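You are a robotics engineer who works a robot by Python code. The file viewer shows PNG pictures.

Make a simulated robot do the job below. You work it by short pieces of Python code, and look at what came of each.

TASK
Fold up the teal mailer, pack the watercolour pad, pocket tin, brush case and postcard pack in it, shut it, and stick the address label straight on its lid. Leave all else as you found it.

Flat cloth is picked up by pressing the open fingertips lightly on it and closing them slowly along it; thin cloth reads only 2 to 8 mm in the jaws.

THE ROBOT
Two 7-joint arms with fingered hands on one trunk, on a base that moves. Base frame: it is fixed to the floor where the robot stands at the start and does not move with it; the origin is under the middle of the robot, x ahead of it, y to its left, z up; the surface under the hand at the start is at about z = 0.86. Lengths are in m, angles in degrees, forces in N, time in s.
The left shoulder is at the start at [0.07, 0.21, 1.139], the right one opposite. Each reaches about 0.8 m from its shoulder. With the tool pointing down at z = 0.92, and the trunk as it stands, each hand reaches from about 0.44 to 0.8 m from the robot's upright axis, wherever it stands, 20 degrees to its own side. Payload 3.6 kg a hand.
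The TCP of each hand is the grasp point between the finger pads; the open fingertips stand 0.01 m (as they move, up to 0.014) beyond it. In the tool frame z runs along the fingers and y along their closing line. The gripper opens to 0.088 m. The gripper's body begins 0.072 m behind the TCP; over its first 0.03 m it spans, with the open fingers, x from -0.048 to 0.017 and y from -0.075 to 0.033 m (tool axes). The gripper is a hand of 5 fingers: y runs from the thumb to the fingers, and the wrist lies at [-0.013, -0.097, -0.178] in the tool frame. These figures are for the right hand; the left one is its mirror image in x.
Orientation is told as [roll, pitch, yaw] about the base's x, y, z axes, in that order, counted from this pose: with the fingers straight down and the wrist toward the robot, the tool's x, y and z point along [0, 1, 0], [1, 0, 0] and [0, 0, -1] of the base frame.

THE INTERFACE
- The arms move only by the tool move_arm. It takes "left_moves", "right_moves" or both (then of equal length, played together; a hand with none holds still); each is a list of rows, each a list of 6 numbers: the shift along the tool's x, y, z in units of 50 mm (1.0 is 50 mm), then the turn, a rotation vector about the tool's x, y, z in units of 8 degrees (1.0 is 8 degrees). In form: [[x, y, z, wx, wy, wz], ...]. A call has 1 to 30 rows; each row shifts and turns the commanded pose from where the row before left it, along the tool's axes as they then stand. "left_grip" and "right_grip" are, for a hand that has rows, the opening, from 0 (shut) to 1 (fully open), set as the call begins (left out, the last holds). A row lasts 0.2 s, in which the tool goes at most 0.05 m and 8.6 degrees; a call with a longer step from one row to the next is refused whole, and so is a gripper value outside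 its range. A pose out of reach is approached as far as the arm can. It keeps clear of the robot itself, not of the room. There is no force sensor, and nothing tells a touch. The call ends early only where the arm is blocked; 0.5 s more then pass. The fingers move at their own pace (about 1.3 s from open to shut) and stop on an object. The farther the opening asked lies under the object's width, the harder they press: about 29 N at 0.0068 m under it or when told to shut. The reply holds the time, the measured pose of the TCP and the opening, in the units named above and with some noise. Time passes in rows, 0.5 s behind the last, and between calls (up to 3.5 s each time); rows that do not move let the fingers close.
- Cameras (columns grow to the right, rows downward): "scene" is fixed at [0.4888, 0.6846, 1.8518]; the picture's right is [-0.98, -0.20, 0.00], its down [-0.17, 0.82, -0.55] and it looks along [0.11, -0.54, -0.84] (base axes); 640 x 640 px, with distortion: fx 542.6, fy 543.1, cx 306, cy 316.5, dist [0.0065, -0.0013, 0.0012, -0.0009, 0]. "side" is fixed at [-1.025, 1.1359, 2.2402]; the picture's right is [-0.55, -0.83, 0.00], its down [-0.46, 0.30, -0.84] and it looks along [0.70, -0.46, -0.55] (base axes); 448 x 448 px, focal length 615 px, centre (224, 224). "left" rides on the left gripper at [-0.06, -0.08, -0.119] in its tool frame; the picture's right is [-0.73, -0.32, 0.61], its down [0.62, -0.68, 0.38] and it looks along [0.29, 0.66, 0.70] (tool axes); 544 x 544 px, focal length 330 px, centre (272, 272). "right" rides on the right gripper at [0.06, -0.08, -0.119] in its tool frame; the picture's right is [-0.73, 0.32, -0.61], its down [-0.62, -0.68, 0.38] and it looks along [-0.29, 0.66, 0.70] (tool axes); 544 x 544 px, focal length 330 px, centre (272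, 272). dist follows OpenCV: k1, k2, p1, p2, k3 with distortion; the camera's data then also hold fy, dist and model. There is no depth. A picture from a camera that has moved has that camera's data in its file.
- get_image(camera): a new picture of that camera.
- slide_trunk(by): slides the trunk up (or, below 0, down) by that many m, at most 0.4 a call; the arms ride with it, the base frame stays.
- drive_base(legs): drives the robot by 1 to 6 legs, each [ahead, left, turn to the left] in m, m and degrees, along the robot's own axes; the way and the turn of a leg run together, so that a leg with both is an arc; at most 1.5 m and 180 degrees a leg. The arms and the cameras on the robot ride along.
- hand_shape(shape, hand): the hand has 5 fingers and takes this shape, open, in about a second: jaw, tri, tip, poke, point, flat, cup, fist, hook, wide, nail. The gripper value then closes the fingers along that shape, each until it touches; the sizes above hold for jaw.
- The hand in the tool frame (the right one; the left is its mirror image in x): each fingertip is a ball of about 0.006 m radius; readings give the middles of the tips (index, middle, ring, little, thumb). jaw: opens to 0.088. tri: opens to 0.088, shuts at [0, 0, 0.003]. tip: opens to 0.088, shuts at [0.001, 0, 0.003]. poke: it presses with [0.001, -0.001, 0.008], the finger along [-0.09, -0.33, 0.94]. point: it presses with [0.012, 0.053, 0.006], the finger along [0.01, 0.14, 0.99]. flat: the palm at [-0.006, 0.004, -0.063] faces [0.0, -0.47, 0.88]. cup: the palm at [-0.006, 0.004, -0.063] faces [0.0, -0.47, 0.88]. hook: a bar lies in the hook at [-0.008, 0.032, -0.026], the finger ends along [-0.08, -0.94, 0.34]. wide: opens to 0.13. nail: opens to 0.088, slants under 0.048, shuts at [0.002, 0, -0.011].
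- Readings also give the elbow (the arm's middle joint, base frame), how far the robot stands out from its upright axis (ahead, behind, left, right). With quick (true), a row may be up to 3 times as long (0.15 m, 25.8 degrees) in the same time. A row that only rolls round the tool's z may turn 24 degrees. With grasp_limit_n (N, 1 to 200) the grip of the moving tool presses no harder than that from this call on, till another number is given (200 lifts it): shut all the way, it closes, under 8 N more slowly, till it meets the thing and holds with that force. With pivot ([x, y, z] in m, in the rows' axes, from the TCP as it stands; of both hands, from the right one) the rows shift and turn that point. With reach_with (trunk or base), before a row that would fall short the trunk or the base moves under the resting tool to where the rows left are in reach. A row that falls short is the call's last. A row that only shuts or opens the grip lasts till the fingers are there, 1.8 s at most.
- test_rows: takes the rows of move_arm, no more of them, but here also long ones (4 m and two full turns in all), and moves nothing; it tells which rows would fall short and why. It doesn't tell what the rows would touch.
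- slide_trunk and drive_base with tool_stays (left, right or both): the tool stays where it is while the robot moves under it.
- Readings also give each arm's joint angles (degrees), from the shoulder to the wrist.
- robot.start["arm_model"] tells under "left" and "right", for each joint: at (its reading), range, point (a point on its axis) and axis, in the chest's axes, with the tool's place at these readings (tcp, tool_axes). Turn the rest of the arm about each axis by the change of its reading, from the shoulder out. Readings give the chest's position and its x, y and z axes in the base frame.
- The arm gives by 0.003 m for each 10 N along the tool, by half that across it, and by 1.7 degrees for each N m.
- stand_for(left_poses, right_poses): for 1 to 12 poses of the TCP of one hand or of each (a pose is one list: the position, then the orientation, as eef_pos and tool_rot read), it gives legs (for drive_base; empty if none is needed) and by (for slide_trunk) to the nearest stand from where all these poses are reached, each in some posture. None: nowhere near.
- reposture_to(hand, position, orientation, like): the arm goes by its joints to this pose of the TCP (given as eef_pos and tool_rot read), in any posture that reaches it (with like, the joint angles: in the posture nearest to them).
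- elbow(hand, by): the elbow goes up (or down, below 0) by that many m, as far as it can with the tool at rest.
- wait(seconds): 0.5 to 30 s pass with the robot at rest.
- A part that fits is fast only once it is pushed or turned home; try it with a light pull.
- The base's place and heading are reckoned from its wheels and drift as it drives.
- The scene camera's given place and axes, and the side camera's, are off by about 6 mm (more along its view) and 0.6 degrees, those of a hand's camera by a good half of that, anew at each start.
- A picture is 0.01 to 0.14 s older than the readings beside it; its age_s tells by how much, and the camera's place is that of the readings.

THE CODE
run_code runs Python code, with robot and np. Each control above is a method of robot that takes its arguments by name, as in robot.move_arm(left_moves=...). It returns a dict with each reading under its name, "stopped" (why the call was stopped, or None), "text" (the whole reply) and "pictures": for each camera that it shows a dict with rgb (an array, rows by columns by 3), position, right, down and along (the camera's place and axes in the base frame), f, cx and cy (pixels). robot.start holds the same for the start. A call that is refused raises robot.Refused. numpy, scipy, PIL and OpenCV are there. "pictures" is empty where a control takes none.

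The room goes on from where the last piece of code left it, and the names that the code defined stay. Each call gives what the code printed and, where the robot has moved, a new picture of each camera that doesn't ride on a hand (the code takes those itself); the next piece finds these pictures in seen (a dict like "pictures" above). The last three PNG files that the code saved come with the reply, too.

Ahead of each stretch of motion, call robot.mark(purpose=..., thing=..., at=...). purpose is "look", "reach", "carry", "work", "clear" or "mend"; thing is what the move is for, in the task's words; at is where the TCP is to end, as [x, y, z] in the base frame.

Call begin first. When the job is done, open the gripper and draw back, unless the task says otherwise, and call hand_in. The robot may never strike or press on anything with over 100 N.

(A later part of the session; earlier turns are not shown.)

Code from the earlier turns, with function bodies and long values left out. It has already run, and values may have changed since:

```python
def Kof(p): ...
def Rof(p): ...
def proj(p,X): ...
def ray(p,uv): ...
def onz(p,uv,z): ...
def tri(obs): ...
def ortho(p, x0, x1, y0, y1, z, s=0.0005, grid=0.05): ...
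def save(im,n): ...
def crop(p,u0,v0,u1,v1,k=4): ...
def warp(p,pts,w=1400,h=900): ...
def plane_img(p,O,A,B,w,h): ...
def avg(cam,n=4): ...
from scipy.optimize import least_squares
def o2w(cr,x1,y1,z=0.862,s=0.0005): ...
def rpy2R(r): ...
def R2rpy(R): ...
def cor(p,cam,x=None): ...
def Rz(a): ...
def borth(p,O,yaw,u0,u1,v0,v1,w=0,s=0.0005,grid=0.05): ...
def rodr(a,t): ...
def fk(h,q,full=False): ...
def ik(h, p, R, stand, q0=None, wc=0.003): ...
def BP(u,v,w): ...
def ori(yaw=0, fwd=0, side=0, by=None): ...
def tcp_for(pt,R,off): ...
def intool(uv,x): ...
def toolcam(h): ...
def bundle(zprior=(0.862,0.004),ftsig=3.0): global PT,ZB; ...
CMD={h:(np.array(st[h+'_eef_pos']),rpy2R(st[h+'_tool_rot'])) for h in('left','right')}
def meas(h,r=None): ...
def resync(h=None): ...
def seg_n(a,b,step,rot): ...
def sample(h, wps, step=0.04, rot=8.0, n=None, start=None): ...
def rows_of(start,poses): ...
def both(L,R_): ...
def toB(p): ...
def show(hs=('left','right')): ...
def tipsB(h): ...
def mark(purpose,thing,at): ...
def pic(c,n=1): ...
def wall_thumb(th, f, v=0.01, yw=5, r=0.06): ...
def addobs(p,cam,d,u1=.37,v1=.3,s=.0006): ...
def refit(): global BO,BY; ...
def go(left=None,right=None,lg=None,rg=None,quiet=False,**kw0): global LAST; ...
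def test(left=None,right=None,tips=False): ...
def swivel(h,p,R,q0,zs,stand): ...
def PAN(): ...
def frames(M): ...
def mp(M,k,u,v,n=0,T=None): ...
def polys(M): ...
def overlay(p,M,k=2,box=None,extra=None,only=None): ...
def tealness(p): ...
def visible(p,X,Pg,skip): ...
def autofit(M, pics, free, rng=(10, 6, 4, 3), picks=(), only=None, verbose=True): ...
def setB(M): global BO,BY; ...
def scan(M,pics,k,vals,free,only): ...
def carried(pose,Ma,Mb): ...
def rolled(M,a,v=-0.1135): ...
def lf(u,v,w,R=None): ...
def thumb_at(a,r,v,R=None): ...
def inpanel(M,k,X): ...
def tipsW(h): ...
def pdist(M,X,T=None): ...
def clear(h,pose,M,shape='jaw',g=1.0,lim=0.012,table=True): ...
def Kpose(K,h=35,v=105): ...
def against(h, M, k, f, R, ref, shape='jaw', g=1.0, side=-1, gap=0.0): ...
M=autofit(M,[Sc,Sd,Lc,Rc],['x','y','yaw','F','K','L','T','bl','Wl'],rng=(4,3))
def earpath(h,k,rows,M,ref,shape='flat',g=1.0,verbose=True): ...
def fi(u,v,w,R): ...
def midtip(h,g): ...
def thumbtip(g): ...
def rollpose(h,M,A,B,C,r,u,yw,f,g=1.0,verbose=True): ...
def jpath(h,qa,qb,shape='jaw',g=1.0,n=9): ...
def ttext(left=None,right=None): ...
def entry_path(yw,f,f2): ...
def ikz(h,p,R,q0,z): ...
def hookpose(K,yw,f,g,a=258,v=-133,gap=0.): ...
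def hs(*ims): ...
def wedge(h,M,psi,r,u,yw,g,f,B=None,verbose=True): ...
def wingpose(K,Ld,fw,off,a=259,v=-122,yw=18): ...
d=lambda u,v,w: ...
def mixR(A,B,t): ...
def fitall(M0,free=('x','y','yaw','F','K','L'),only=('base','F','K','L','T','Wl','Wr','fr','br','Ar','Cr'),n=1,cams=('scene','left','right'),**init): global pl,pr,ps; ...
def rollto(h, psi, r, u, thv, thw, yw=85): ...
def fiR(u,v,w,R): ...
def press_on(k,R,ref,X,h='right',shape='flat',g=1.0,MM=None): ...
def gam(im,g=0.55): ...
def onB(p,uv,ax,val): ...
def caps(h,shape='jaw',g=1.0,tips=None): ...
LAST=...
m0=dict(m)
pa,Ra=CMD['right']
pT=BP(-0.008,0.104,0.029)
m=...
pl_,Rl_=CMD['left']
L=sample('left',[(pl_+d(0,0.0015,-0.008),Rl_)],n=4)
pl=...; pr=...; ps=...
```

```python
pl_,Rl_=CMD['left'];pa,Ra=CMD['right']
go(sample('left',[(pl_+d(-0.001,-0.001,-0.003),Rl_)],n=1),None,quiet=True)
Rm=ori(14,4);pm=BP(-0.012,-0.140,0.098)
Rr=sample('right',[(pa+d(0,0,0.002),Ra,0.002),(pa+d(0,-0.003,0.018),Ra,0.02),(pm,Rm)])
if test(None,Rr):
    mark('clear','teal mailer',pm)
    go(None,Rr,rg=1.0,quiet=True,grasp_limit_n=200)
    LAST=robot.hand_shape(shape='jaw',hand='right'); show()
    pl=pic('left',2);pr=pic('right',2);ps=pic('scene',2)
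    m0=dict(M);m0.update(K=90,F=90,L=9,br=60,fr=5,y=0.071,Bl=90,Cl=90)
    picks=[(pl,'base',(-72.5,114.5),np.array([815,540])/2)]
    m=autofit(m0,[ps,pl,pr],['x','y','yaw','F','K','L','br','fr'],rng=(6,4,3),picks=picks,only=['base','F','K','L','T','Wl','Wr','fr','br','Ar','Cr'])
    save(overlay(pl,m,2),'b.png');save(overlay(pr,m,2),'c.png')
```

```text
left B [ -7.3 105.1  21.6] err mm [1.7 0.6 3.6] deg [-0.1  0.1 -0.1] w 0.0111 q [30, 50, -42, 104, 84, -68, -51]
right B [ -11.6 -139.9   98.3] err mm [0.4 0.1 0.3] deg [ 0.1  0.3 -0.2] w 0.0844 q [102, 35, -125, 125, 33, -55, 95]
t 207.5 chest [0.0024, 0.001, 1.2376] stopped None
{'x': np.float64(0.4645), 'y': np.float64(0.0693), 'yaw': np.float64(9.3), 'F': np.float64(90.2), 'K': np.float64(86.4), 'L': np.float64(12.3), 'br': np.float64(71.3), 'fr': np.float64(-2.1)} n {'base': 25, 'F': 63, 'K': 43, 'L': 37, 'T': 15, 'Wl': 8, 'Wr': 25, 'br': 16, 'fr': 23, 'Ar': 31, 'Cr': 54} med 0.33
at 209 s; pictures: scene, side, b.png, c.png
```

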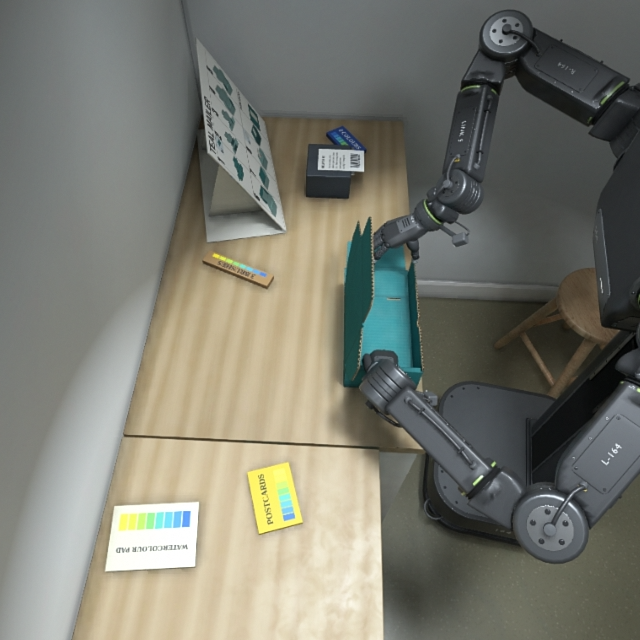

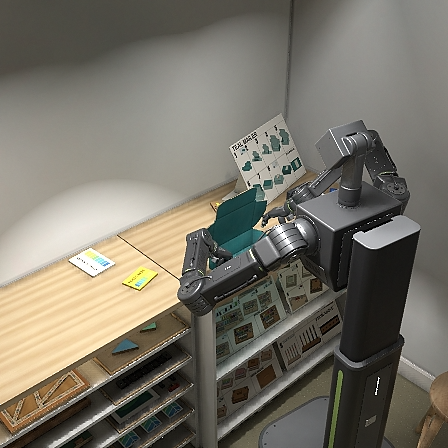

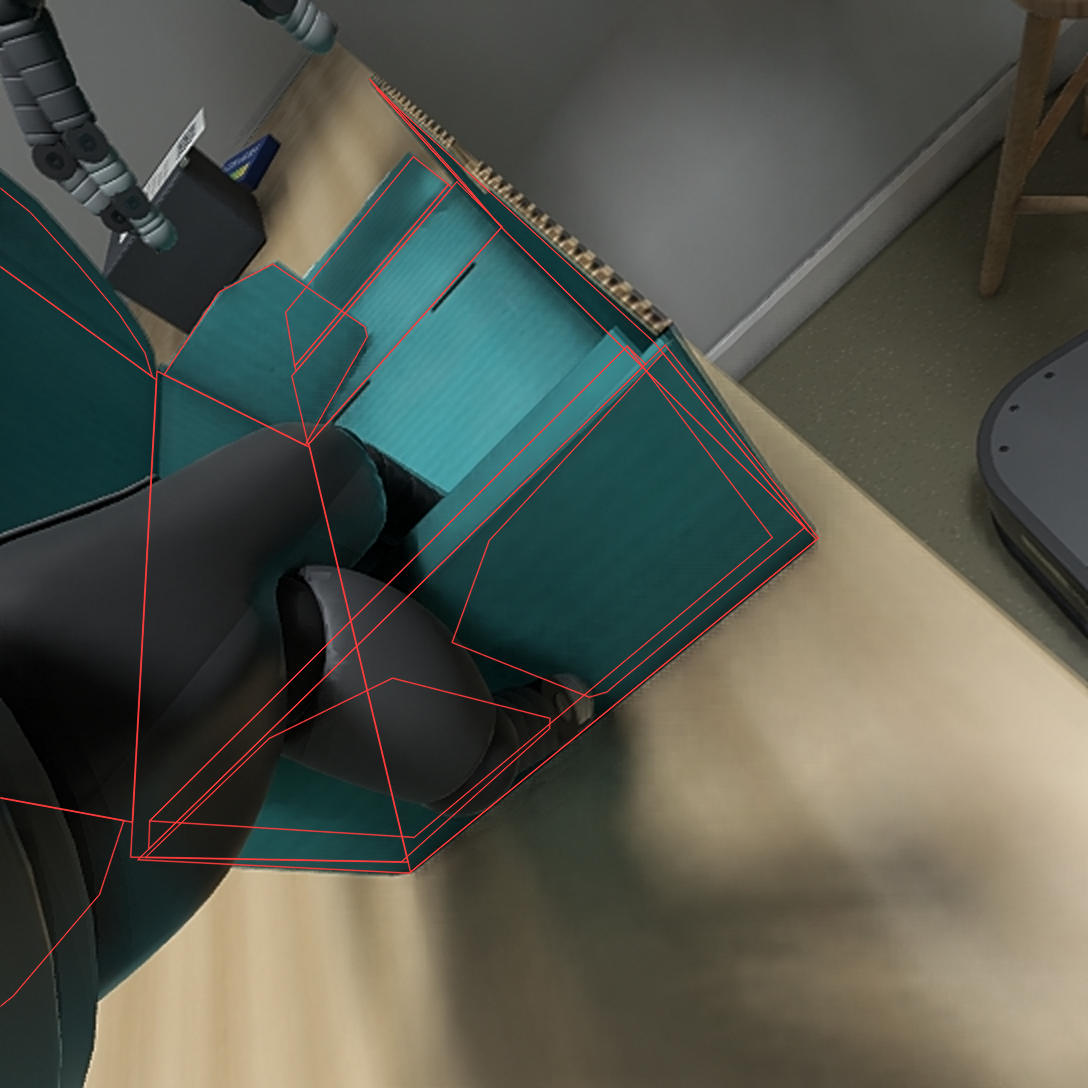

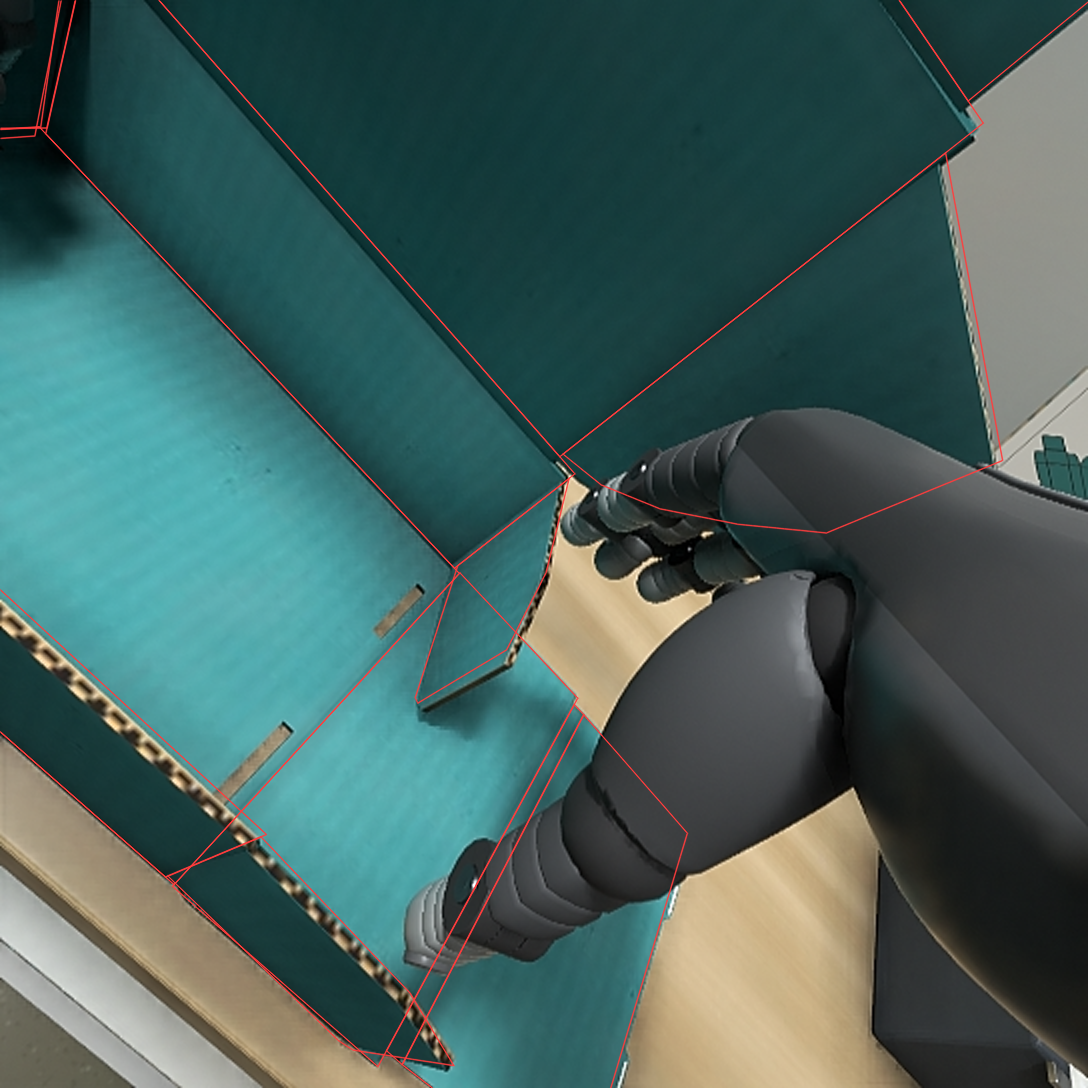

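```python
m['fr']=0;M.update(m);setB(M)
Z0=np.array([0,0,0.003])
rows=[(0,0,50,50,ori(20,2)),(25,0,50,50,ori(24,2)),(50,0,49,50,ori(30,2)),(75,0,48,50,ori(34,2)),(100,-1,47,50,ori(36,2)),(122,-2,47,51,ori(36,2)),(143,-3,47,52,ori(36,2))]
E=earpath('right','fr',rows,M,Z0,'jaw',0.0)
pre=(E[0][0]+d(-0.012,-0.004,0),E[0][1])
W=[(BP(-0.075,-0.165,0.094),ori(18,3)),(BP(-0.100,-0.168,0.080),ori(20,2)),pre]
R2=sample('right',W)
print([clear('right',pz,M,'jaw',gg,lim=0.008) for pz,gg in zip(R2,np.linspace(0.7,0,len(R2)))])
R3=sample('right',E,step=.014,start=R2[-1])
print(len(R2),len(R3),ttext(None,R2+R3))
```

```text
0 [ -96. -161.   49.] (np.str_('middle'), [-141.0, -164.0, -6.0]) fr:middle -0
25 [ -72. -166.   49.] (np.str_('index'), [-146.0, -155.0, -6.0]) fr:index -0
50 [ -49. -161.   48.] (np.str_('index'), [-140.0, -161.0, -7.0]) fr:index -0
75 [ -29. -144.   47.] (np.str_('index'), [-139.0, -167.0, -6.0]) fr:index -0
100 [ -20. -120.   47.] (np.str_('index'), [-133.0, -170.0, -8.0]) br:ring 2, fr:index -0
122 [-23. -94.  48.] (np.str_('index'), [-129.0, -172.0, -7.0]) fr:index -0
143 [-31. -78.  48.] (np.str_('thumb'), [-143.0, -145.0, -9.0]) fr:thumb -0
['', '', '', '']
4 12 ok
at 211 s; pictures: scene, side
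```

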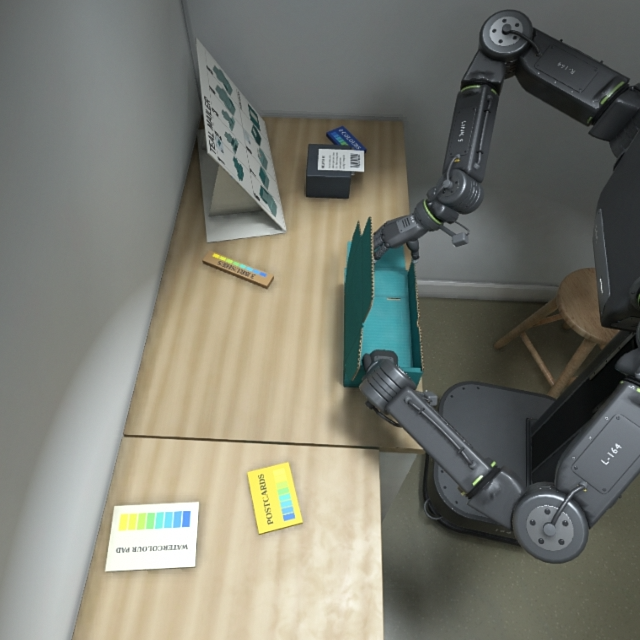

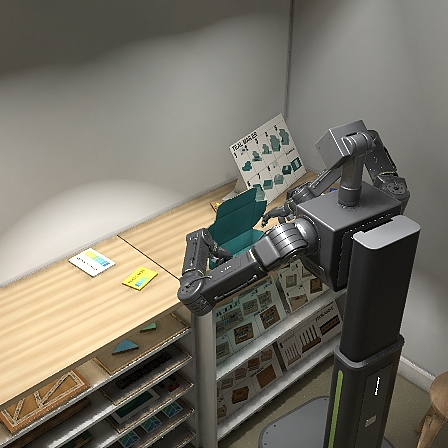

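```python
rows=[(0,0,40,48,ori(16,14)),(25,0,40,48,ori(20,14)),(50,0,40,46,ori(24,14)),(75,0,42,45,ori(24,12)),(100,0,44,44,ori(24,8)),(122,-2,45,50,ori(28,4)),(142,-3,46,54,ori(34,0))]
E=earpath('right','fr',rows,M,Z0,'jaw',0.0)
pre=(E[0][0]+d(-0.010,-0.003,0),E[0][1])
W=[(BP(-0.072,-0.162,0.094),ori(15,6)),(BP(-0.098,-0.164,0.078),ori(16,10)),pre]
R2=sample('right',W,step=0.03)
print([clear('right',pz,M,'jaw',gg,lim=0.008) for pz,gg in zip(R2,np.linspace(0.85,0.1,len(R2)))])
R3=sample('right',E,step=.014,start=R2[-1])
R4=sample('right',[E[5],E[4],E[3]],step=.016,start=R3[-1])
R4+=sample('right',[(E[3][0]+d(-0.002,-0.022,0.004),E[3][1])],start=R4[-1])
print(len(R2),len(R3),len(R4),ttext(None,R2+R3+R4))
```

```text
0 [ -94. -159.   39.] (np.str_('middle'), [-140.0, -164.0, -7.0]) fr:middle -0
25 [ -71. -163.   39.] (np.str_('index'), [-144.0, -154.0, -7.0]) fr:index -0
50 [ -50. -157.   39.] (np.str_('index'), [-139.0, -157.0, -8.0]) fr:index -0
75 [ -33. -141.   41.] (np.str_('index'), [-141.0, -163.0, -7.0]) fr:index -0
100 [ -26. -119.   43.] (np.str_('index'), [-137.0, -166.0, -8.0]) fr:index -0
122 [-25. -94.  46.] (np.str_('thumb'), [-145.0, -139.0, -8.0]) fr:thumb -0
142 [-29. -77.  47.] (np.str_('thumb'), [-143.0, -148.0, -9.0]) fr:thumb -0
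['', '', '', 'fr:middle 2', 'fr:ring 8']
5 11 6 ok
at 213 s; pictures: scene, side
```

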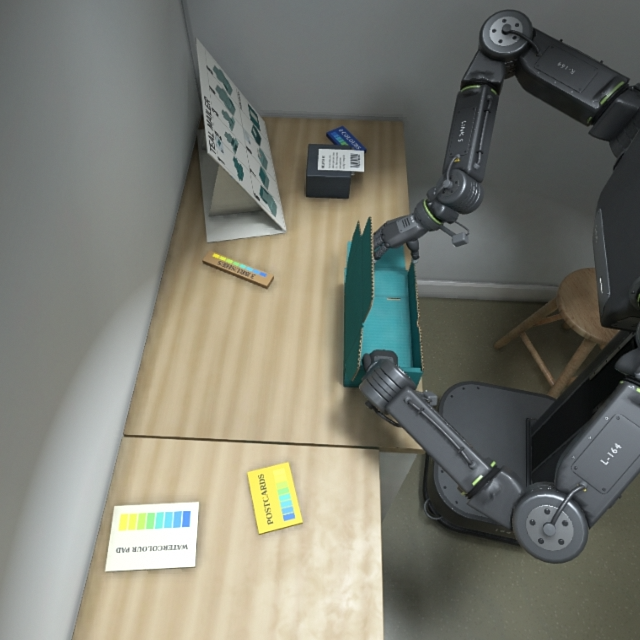

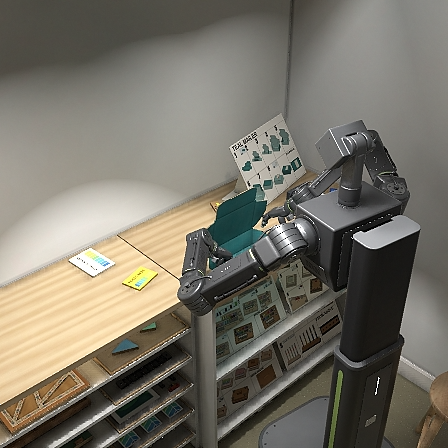

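```python
R2=sample('right',W,step=0.026)
if test(None,R2+R3+R4):
    mark('work','teal mailer ear',R3[-1][0])
    ok=go(None,R2+R3,rg=0.03,quiet=True); show()
    pl=pic('left',1); save(crop(pl,0,0,400,300,2),'a.png')
    if ok:
        go(None,R4,quiet=True); show()
        pl=pic('left',2);pr=pic('right',2);ps=pic('scene',2)
        m0=dict(M);m0.update(fr=72)
        m=autofit(m0,[ps,pl,pr],['x','y','yaw','F','K','L','br','fr'],rng=(6,4,3),only=['base','F','K','L','T','Wl','Wr','fr','br','Ar','Cr'])
        save(overlay(pl,m,2),'b.png');save(overlay(pr,m,2),'c.png')
```

```text
left B [ -6.3 114.2  20.7] err mm [-0.   2.3  2.7] deg [ 0.4  0.1 -0. ] w 0.0104 q [30, 50, -42, 104, 84, -68, -51]
right B [-27.1 -80.3  50.6] err mm [ 1.7 -2.8  0.3] deg [ 0.1 -0.1 -0.2] w 0.0077 q [96, 28, -126, 116, 36, -38, 76]
t 219.1 chest [0.0009, -0.0004, 1.2388] stopped None
left B [ -6.  109.4  21.3] err mm [ 0.3 -2.6  3.3] deg [-0.3  0.1 -0.1] w 0.0105 q [30, 50, -42, 104, 84, -68, -51]
right B [ -35.1 -162.7   47.8] err mm [ 0.9  0.5 -0.1] deg [ 0.1 -0.1 -0. ] w 0.0045 q [88, 49, -124, 125, 9, -42, 87]
t 221.1 chest [0.0024, -0.0018, 1.2368] stopped None
{'x': np.float64(0.4619), 'y': np.float64(0.0634), 'yaw': np.float64(20.2), 'F': np.float64(107.0), 'K': np.float64(62.8), 'L': np.float64(47.5), 'br': np.float64(798.3), 'fr': np.float64(32.2)} n {'base': 78, 'F': 74, 'K': 60, 'L': 31, 'T': 12, 'Wl': 3, 'Wr': 7, 'fr': 20, 'Ar': 17, 'Cr': 19, 'br': 12} med 0.72
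at 221 s; pictures: scene, side, a.png, b.png, c.png
```

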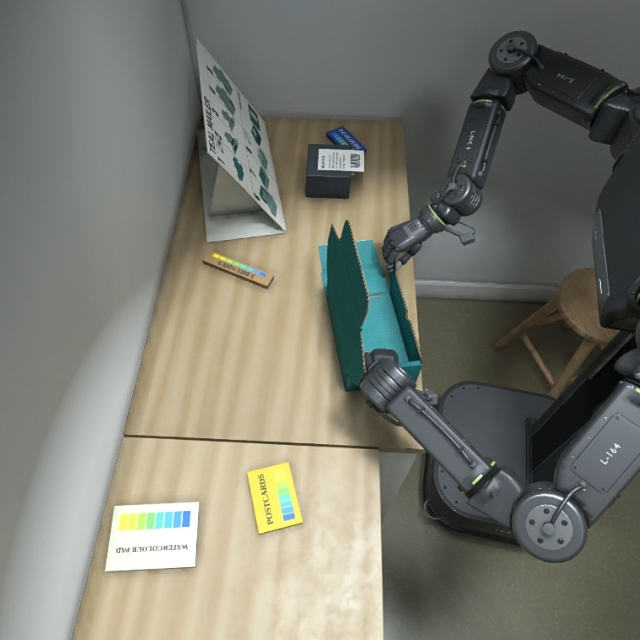

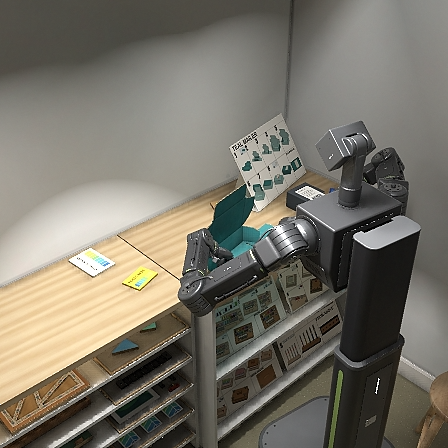

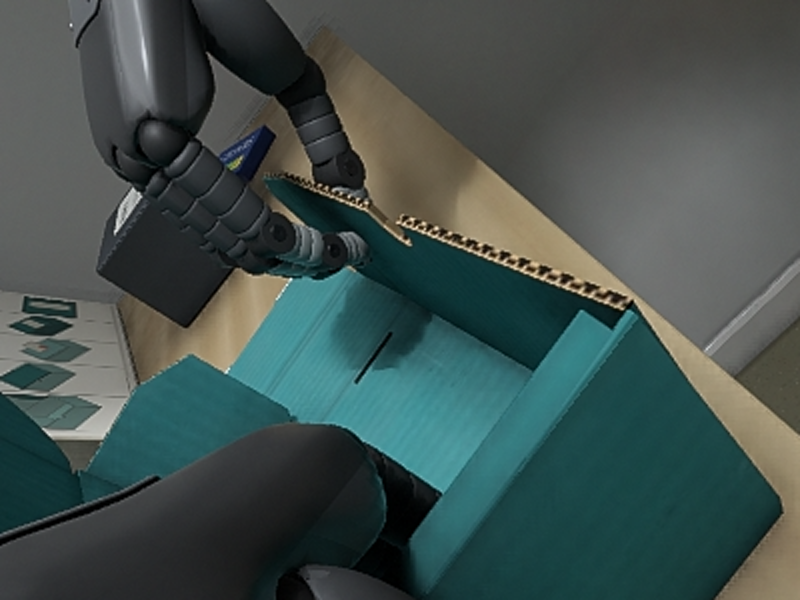

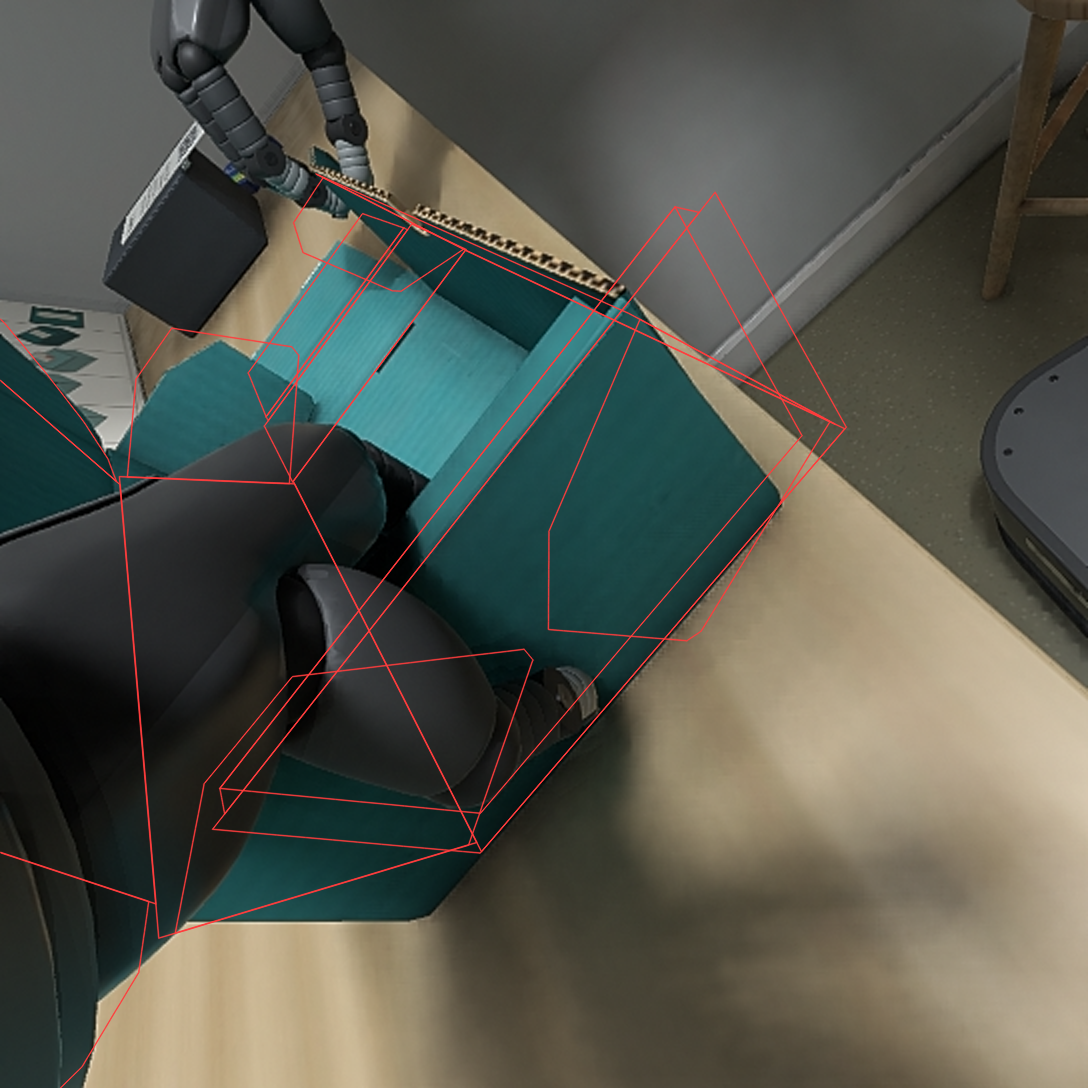

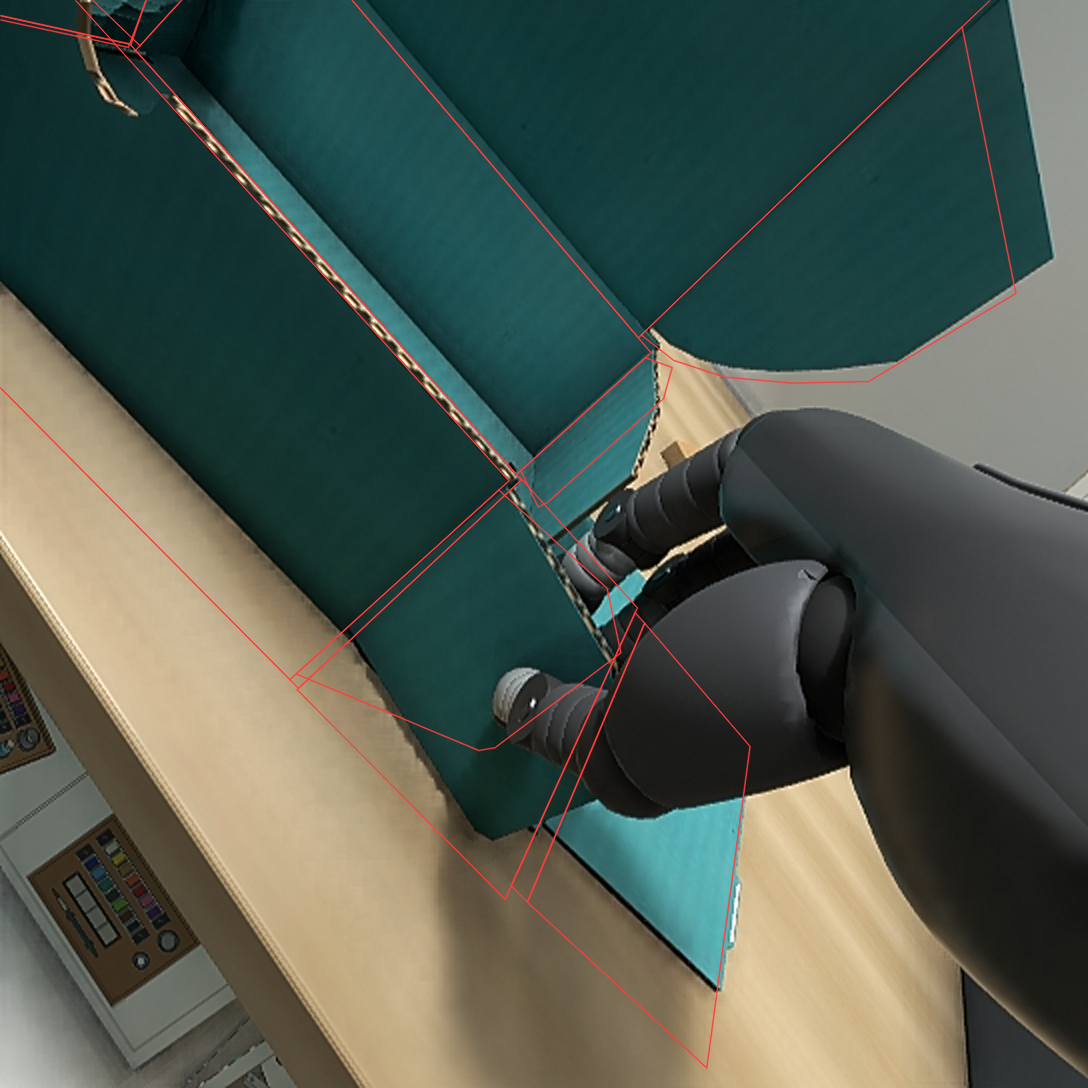

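```python
mark('mend','teal mailer ear',CMD['right'][0])
go(None,[CMD['right']],rg=0.6,quiet=True); show(); print(np.round(np.array(LAST['left_fingertips'])*1000,1))
pl=pic('left',2);pr=pic('right',2);ps=pic('scene',2)
save(crop(pl,0,0,544,544,2),'b.png');save(crop(pr,0,0,544,544,2),'c.png')
```

```text
left B [ -7.4 109.2  19.6] err mm [-1.2 -2.7  1.6] deg [-0.   0.1 -0.2] w 0.0106 q [30, 50, -42, 104, 84, -68, -51]
right B [ -35.8 -163.9   47.8] err mm [ 0.2 -0.7 -0.1] deg [-0.1 -0.1 -0.2] w 0.0532 q [88, 49, -124, 125, 9, -42, 87]
t 222.7 chest [0.0022, -0.0019, 1.2368] stopped None
[[ -5.3  10.4   2. ]
 [  9.3   7.4  -0.2]
 [ 22.4   5.2  -2. ]
 [ 34.8  10.  -10.6]
 [ -1.9  -6.1   1.4]]
at 223 s; pictures: scene, side, b.png, c.png
```

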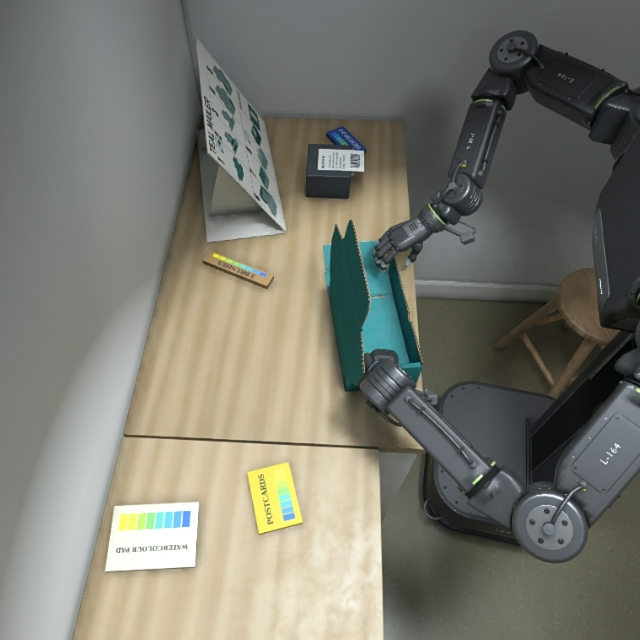

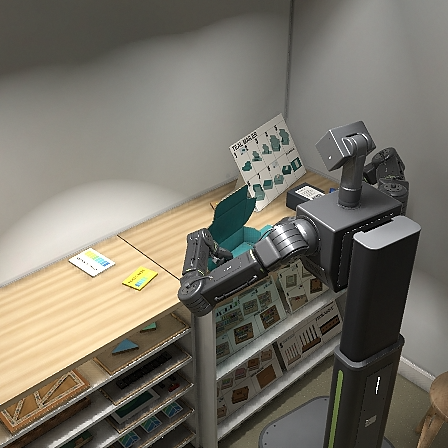

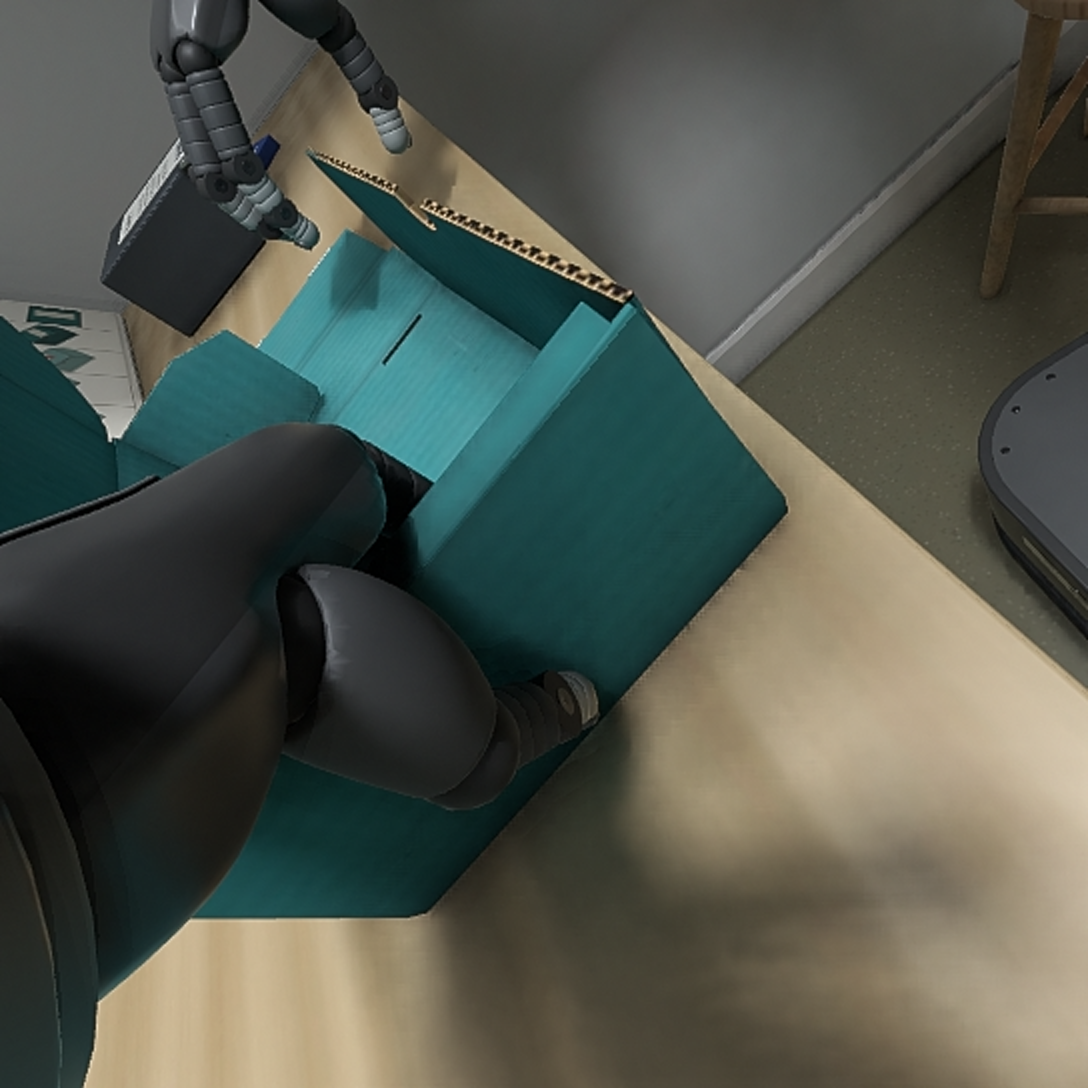

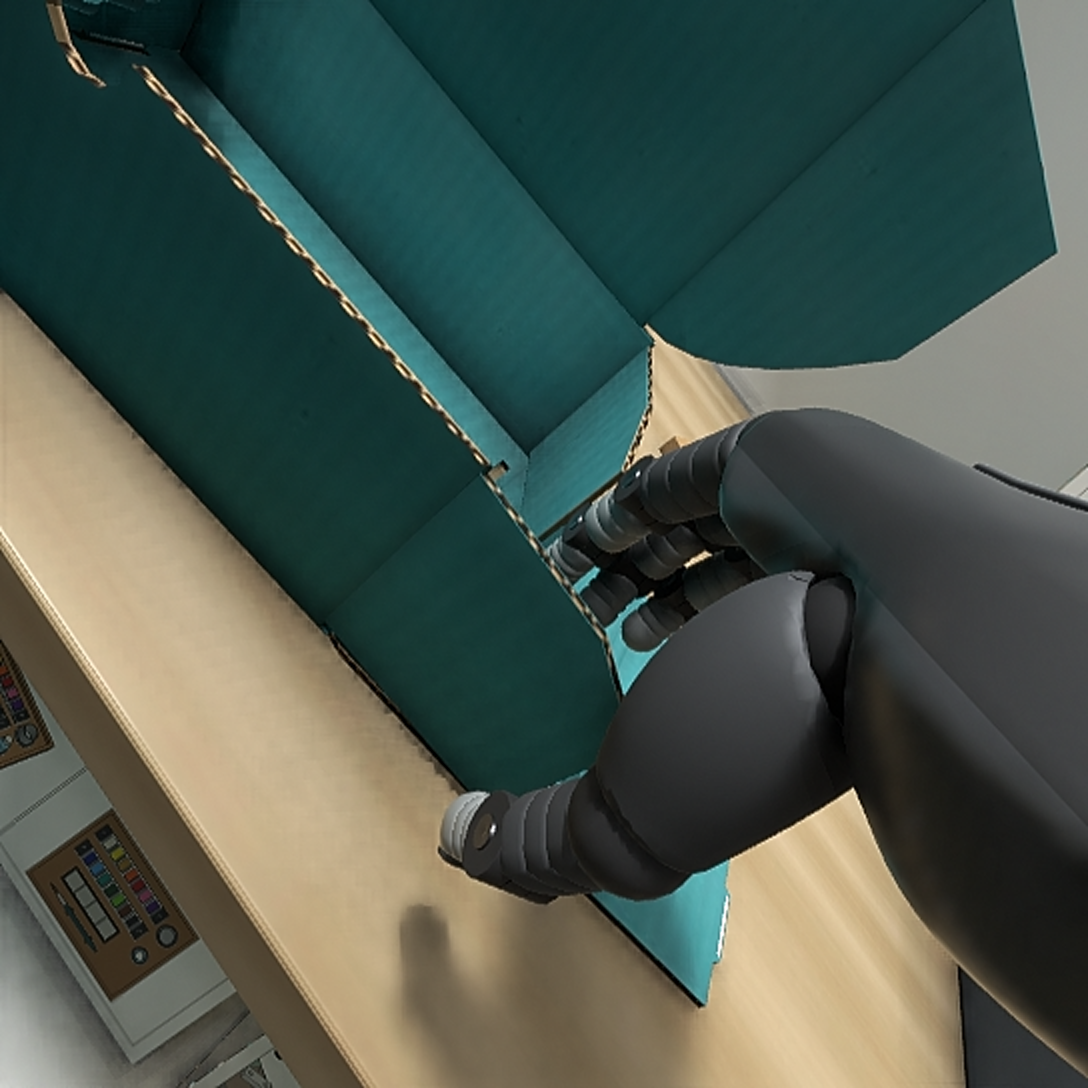

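```python
def pickfit(M0,picks,free):
    x0=np.array([M0[k] for k in free]);sc=np.array([.001 if k in'xyz' else .5 for k in free])
    def res(x):
        M2=dict(M0);M2.update(zip(free,x));T=frames(M2)
        return np.concatenate([proj(p,mp(M2,n,*f,T=T))-q for p,n,f,q in picks]+[(x-x0)/sc*.01])
    s=least_squares(res,x0,x_scale=sc);M2=dict(M0);M2.update(zip(free,s.x));print({k:round(float(M2[k]),4) for k in free},np.round(s.fun[:2*len(picks)],1));return M2
h2=lambda a,b:np.array([a,b])/2-.25
picks=[(pl,'base',(-72.5,114.5),h2(787,514)),(pl,'base',(72.5,114.5),h2(428,915)),(pr,'Cr',(-65,-268),h2(705,1005)),(pr,'K',(147,-102.5),h2(648,325)),(pr,'base',(-73,-112),h2(328,630))]
m0=pickfit(M,picks,['x','y','yaw','K'])
m=autofit(m0,[ps,pl,pr],['x','y','yaw','F','K','L','br','fr'],rng=(5,3),picks=picks,only=['base','F','K','L','T','Wl','Wr','fr','br','Ar','Cr'])
save(overlay(pl,m,2),'b.png');save(overlay(pr,m,2),'c.png');save(gam(crop(pr,0,0,120,60,8),0.5),'a.png')
```

```text
{'x': 0.4818, 'y': 0.0729, 'yaw': 18.7251, 'K': 75.917} [-0.6 -3.3 -4.   0.4 -2.  -1.7 -0.2  0.2 -2.   0.4]
{'x': np.float64(0.481), 'y': np.float64(0.0732), 'yaw': np.float64(18.6), 'F': np.float64(89.8), 'K': np.float64(82.2), 'L': np.float64(-0.0), 'br': np.float64(72.2), 'fr': np.float64(-3.2)} n {'base': 65, 'F': 98, 'K': 44, 'L': 46, 'T': 25, 'Wl': 26, 'Wr': 15, 'br': 28, 'fr': 35, 'Ar': 18, 'Cr': 56} med 0.4
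at 223 s; pictures: b.png, c.png, a.png
```

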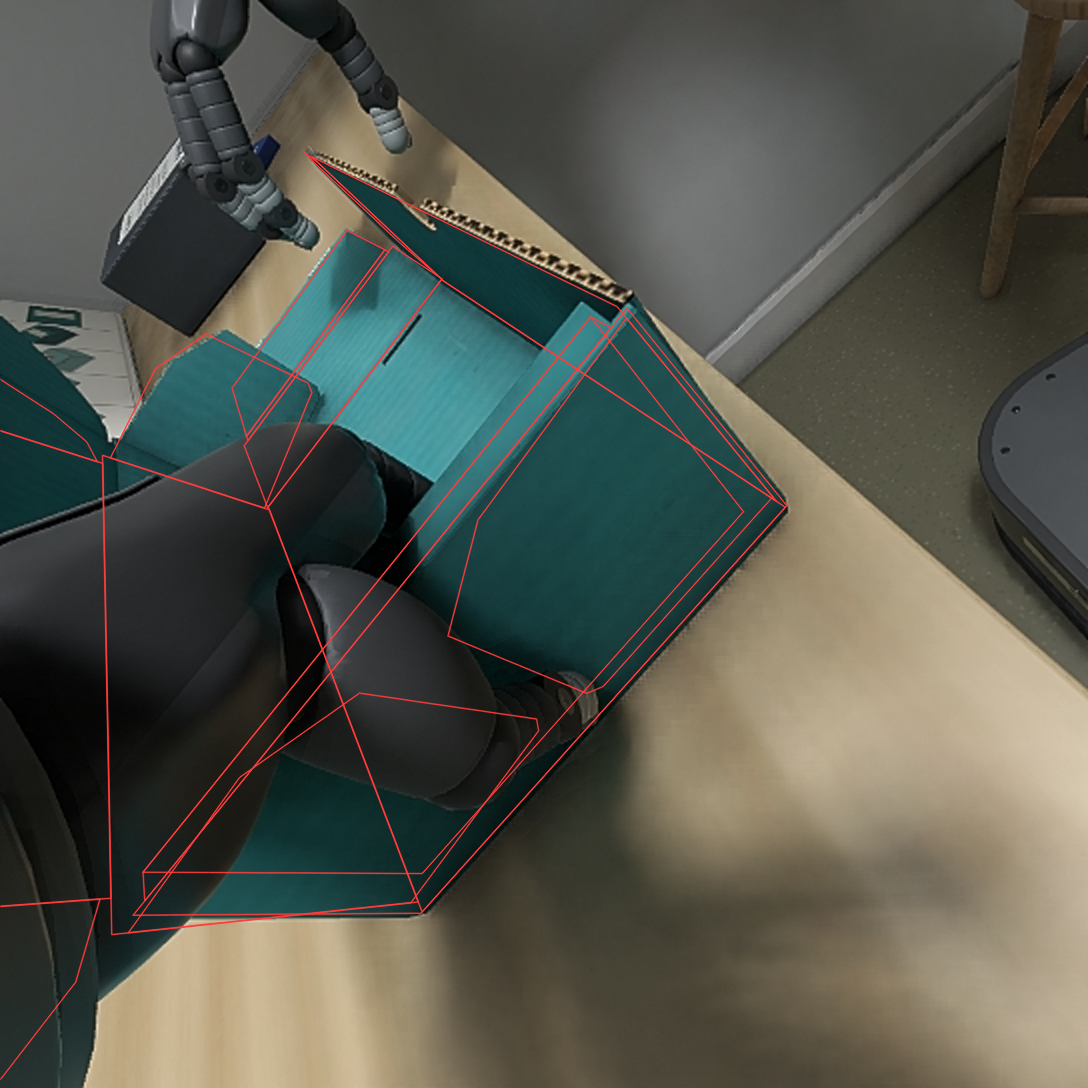

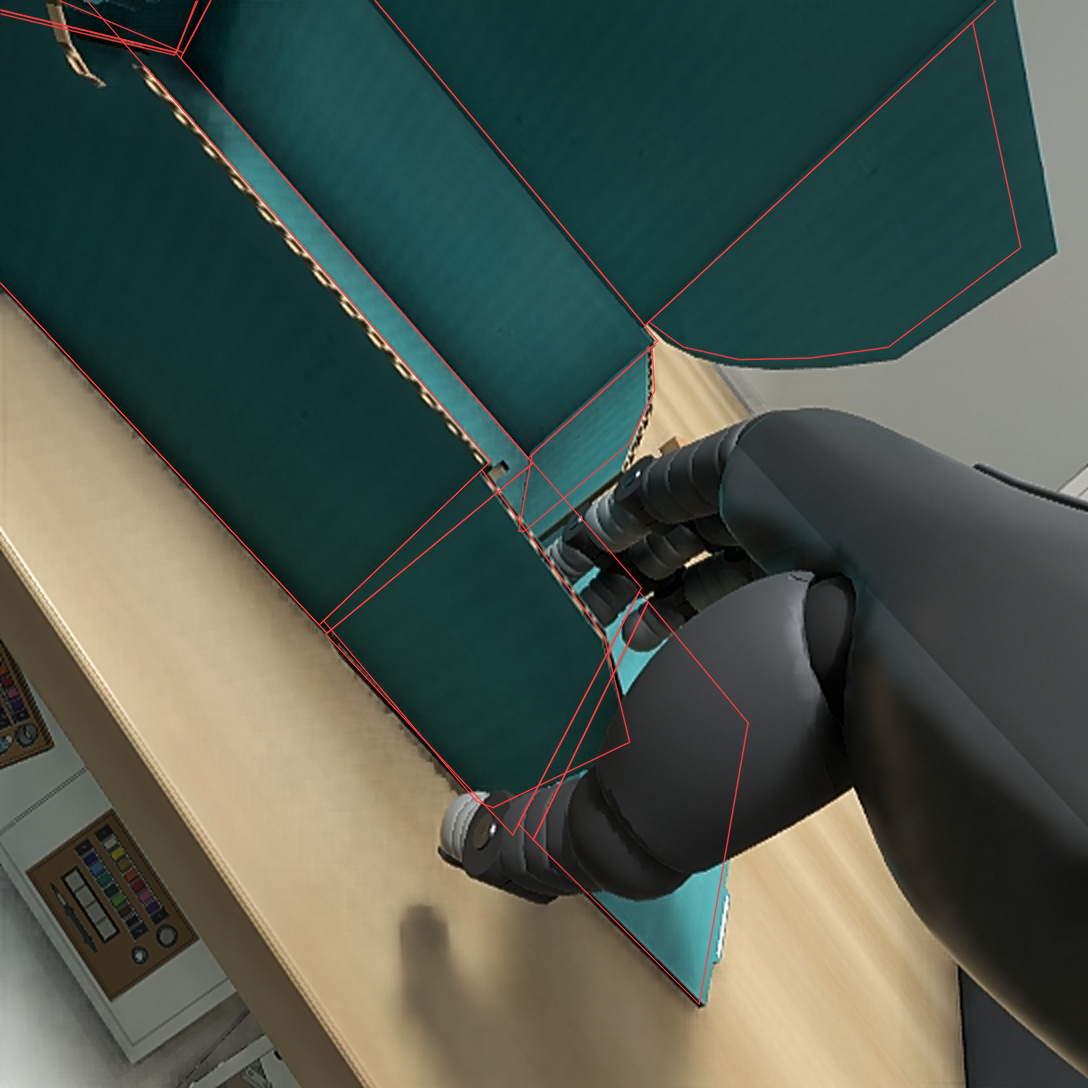

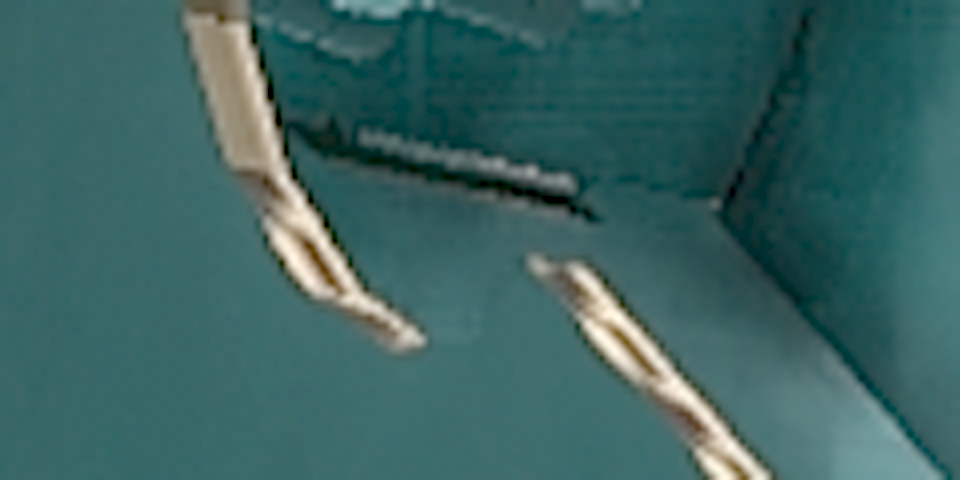

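```python
m.update(K=85.5,L=8,fr=-2,br=71,Bl=74,Cl=106);M.update(m);setB(M)
TT=thumbtip(1.0)
rows=[(0,0,42,48,ori(22,24)),(25,0,42,48,ori(30,25)),(50,0,42,48,ori(38,26)),(75,0,42,48,ori(46,26)),(100,0,42,49,ori(52,26)),(122,-1,42,52,ori(54,26)),(142,-2,42,55,ori(54,26))]
E=earpath('right','fr',rows,M,TT,'jaw',1.0)
print(np.round(tipsB('right')*1000),np.round(toB(CMD['right'][0])*1000))
pre=(E[0][0]+d(-0.008,0,0.002),E[0][1])
R2=sample('right',[pre],step=0.02,rot=5)
print([clear('right',pz,M,'jaw',1.0,lim=0.008) for pz in R2])
R3=sample('right',E,step=.014,start=R2[-1])
R4=sample('right',[E[5],E[4],E[3]],step=.016,start=R3[-1])
R4+=sample('right',[(E[3][0]+d(-0.002,-0.02,0.004),E[3][1])],start=R4[-1])
print(len(R2),len(R3),len(R4),ttext(None,R2+R3+R4))
```

```text
0 [ -79. -158.   41.] (np.str_('thumb'), [-114.0, -158.0, -7.0]) fr:thumb -0
25 [ -58. -157.   41.] (np.str_('thumb'), [-114.0, -158.0, -7.0]) fr:thumb -0
50 [ -40. -147.   41.] (np.str_('thumb'), [-114.0, -158.0, -7.0]) fr:thumb -0
75 [ -28. -130.   41.] (np.str_('thumb'), [-114.0, -158.0, -7.0]) fr:thumb -0
100 [ -23. -109.   41.] (np.str_('thumb'), [-114.0, -160.0, -7.0]) fr:thumb -0
122 [-25. -89.  42.] (np.str_('thumb'), [-139.0, -154.0, -9.0]) fr:thumb -0
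142 [-32. -73.  43.] (np.str_('thumb'), [-144.0, -156.0, -8.0]) fr:thumb -0
[[ -47. -141.   51.]
 [ -46. -156.   50.]
 [ -42. -168.   54.]
 [ -40. -181.   67.]
 [-109. -163.   39.]] [ -79. -154.   48.]
['', '', 'fr:thumb 6']
3 10 5 ok
at 223 s; pictures: scene, side
```

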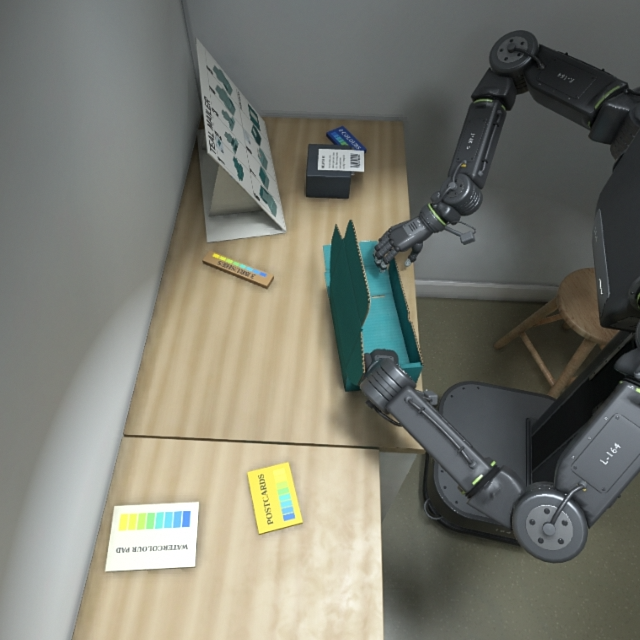

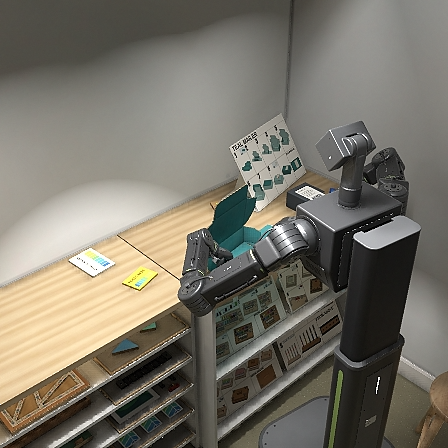

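```python
pl_,Rl_=CMD['left']
Lp=(pl_+d(-0.001,-0.0025,-0.002),Rl_)
Rr=R2+R3[:5]
if test([Lp]*len(R2+R3+R4),R2+R3+R4):
    mark('work','teal mailer ear',R3[-1][0])
    go([Lp]*len(Rr),Rr,rg=1.0,quiet=True); show()
    pl=pic('left',1);pr=pic('right',1);ps=pic('scene',1)
    m0=dict(M);m0.update(fr=70)
    m=autofit(m0,[ps,pl,pr],['x','y','yaw','fr'],rng=(6,4,3),only=['base','F','K','fr','br','Ar','Cr'])
    save(overlay(pl,m,2),'b.png');save(overlay(pr,m,2),'c.png')
```

```text
left B [ -6.3 109.3  21. ] err mm [-0.4 -1.3  5. ] deg [-0.1 -0.   0.1] w 0.01 q [30, 50, -42, 104, 84, -68, -51]
right B [   1.9 -101.9   63.8] err mm [ 0.2  0.1 -0.2] deg [-0.1  0.  -0. ] w 0.085 q [81, 41, -113, 101, -10, -1, 87]
t 225.1 chest [0.002, -0.0013, 1.2368] stopped None
{'x': np.float64(0.481), 'y': np.float64(0.0738), 'yaw': np.float64(19.2), 'fr': np.float64(65.8)} n {'base': 53, 'F': 64, 'K': 39, 'br': 14, 'fr': 21, 'Ar': 19, 'Cr': 14} med 0.44
at 225 s; pictures: scene, side, b.png, c.png
```

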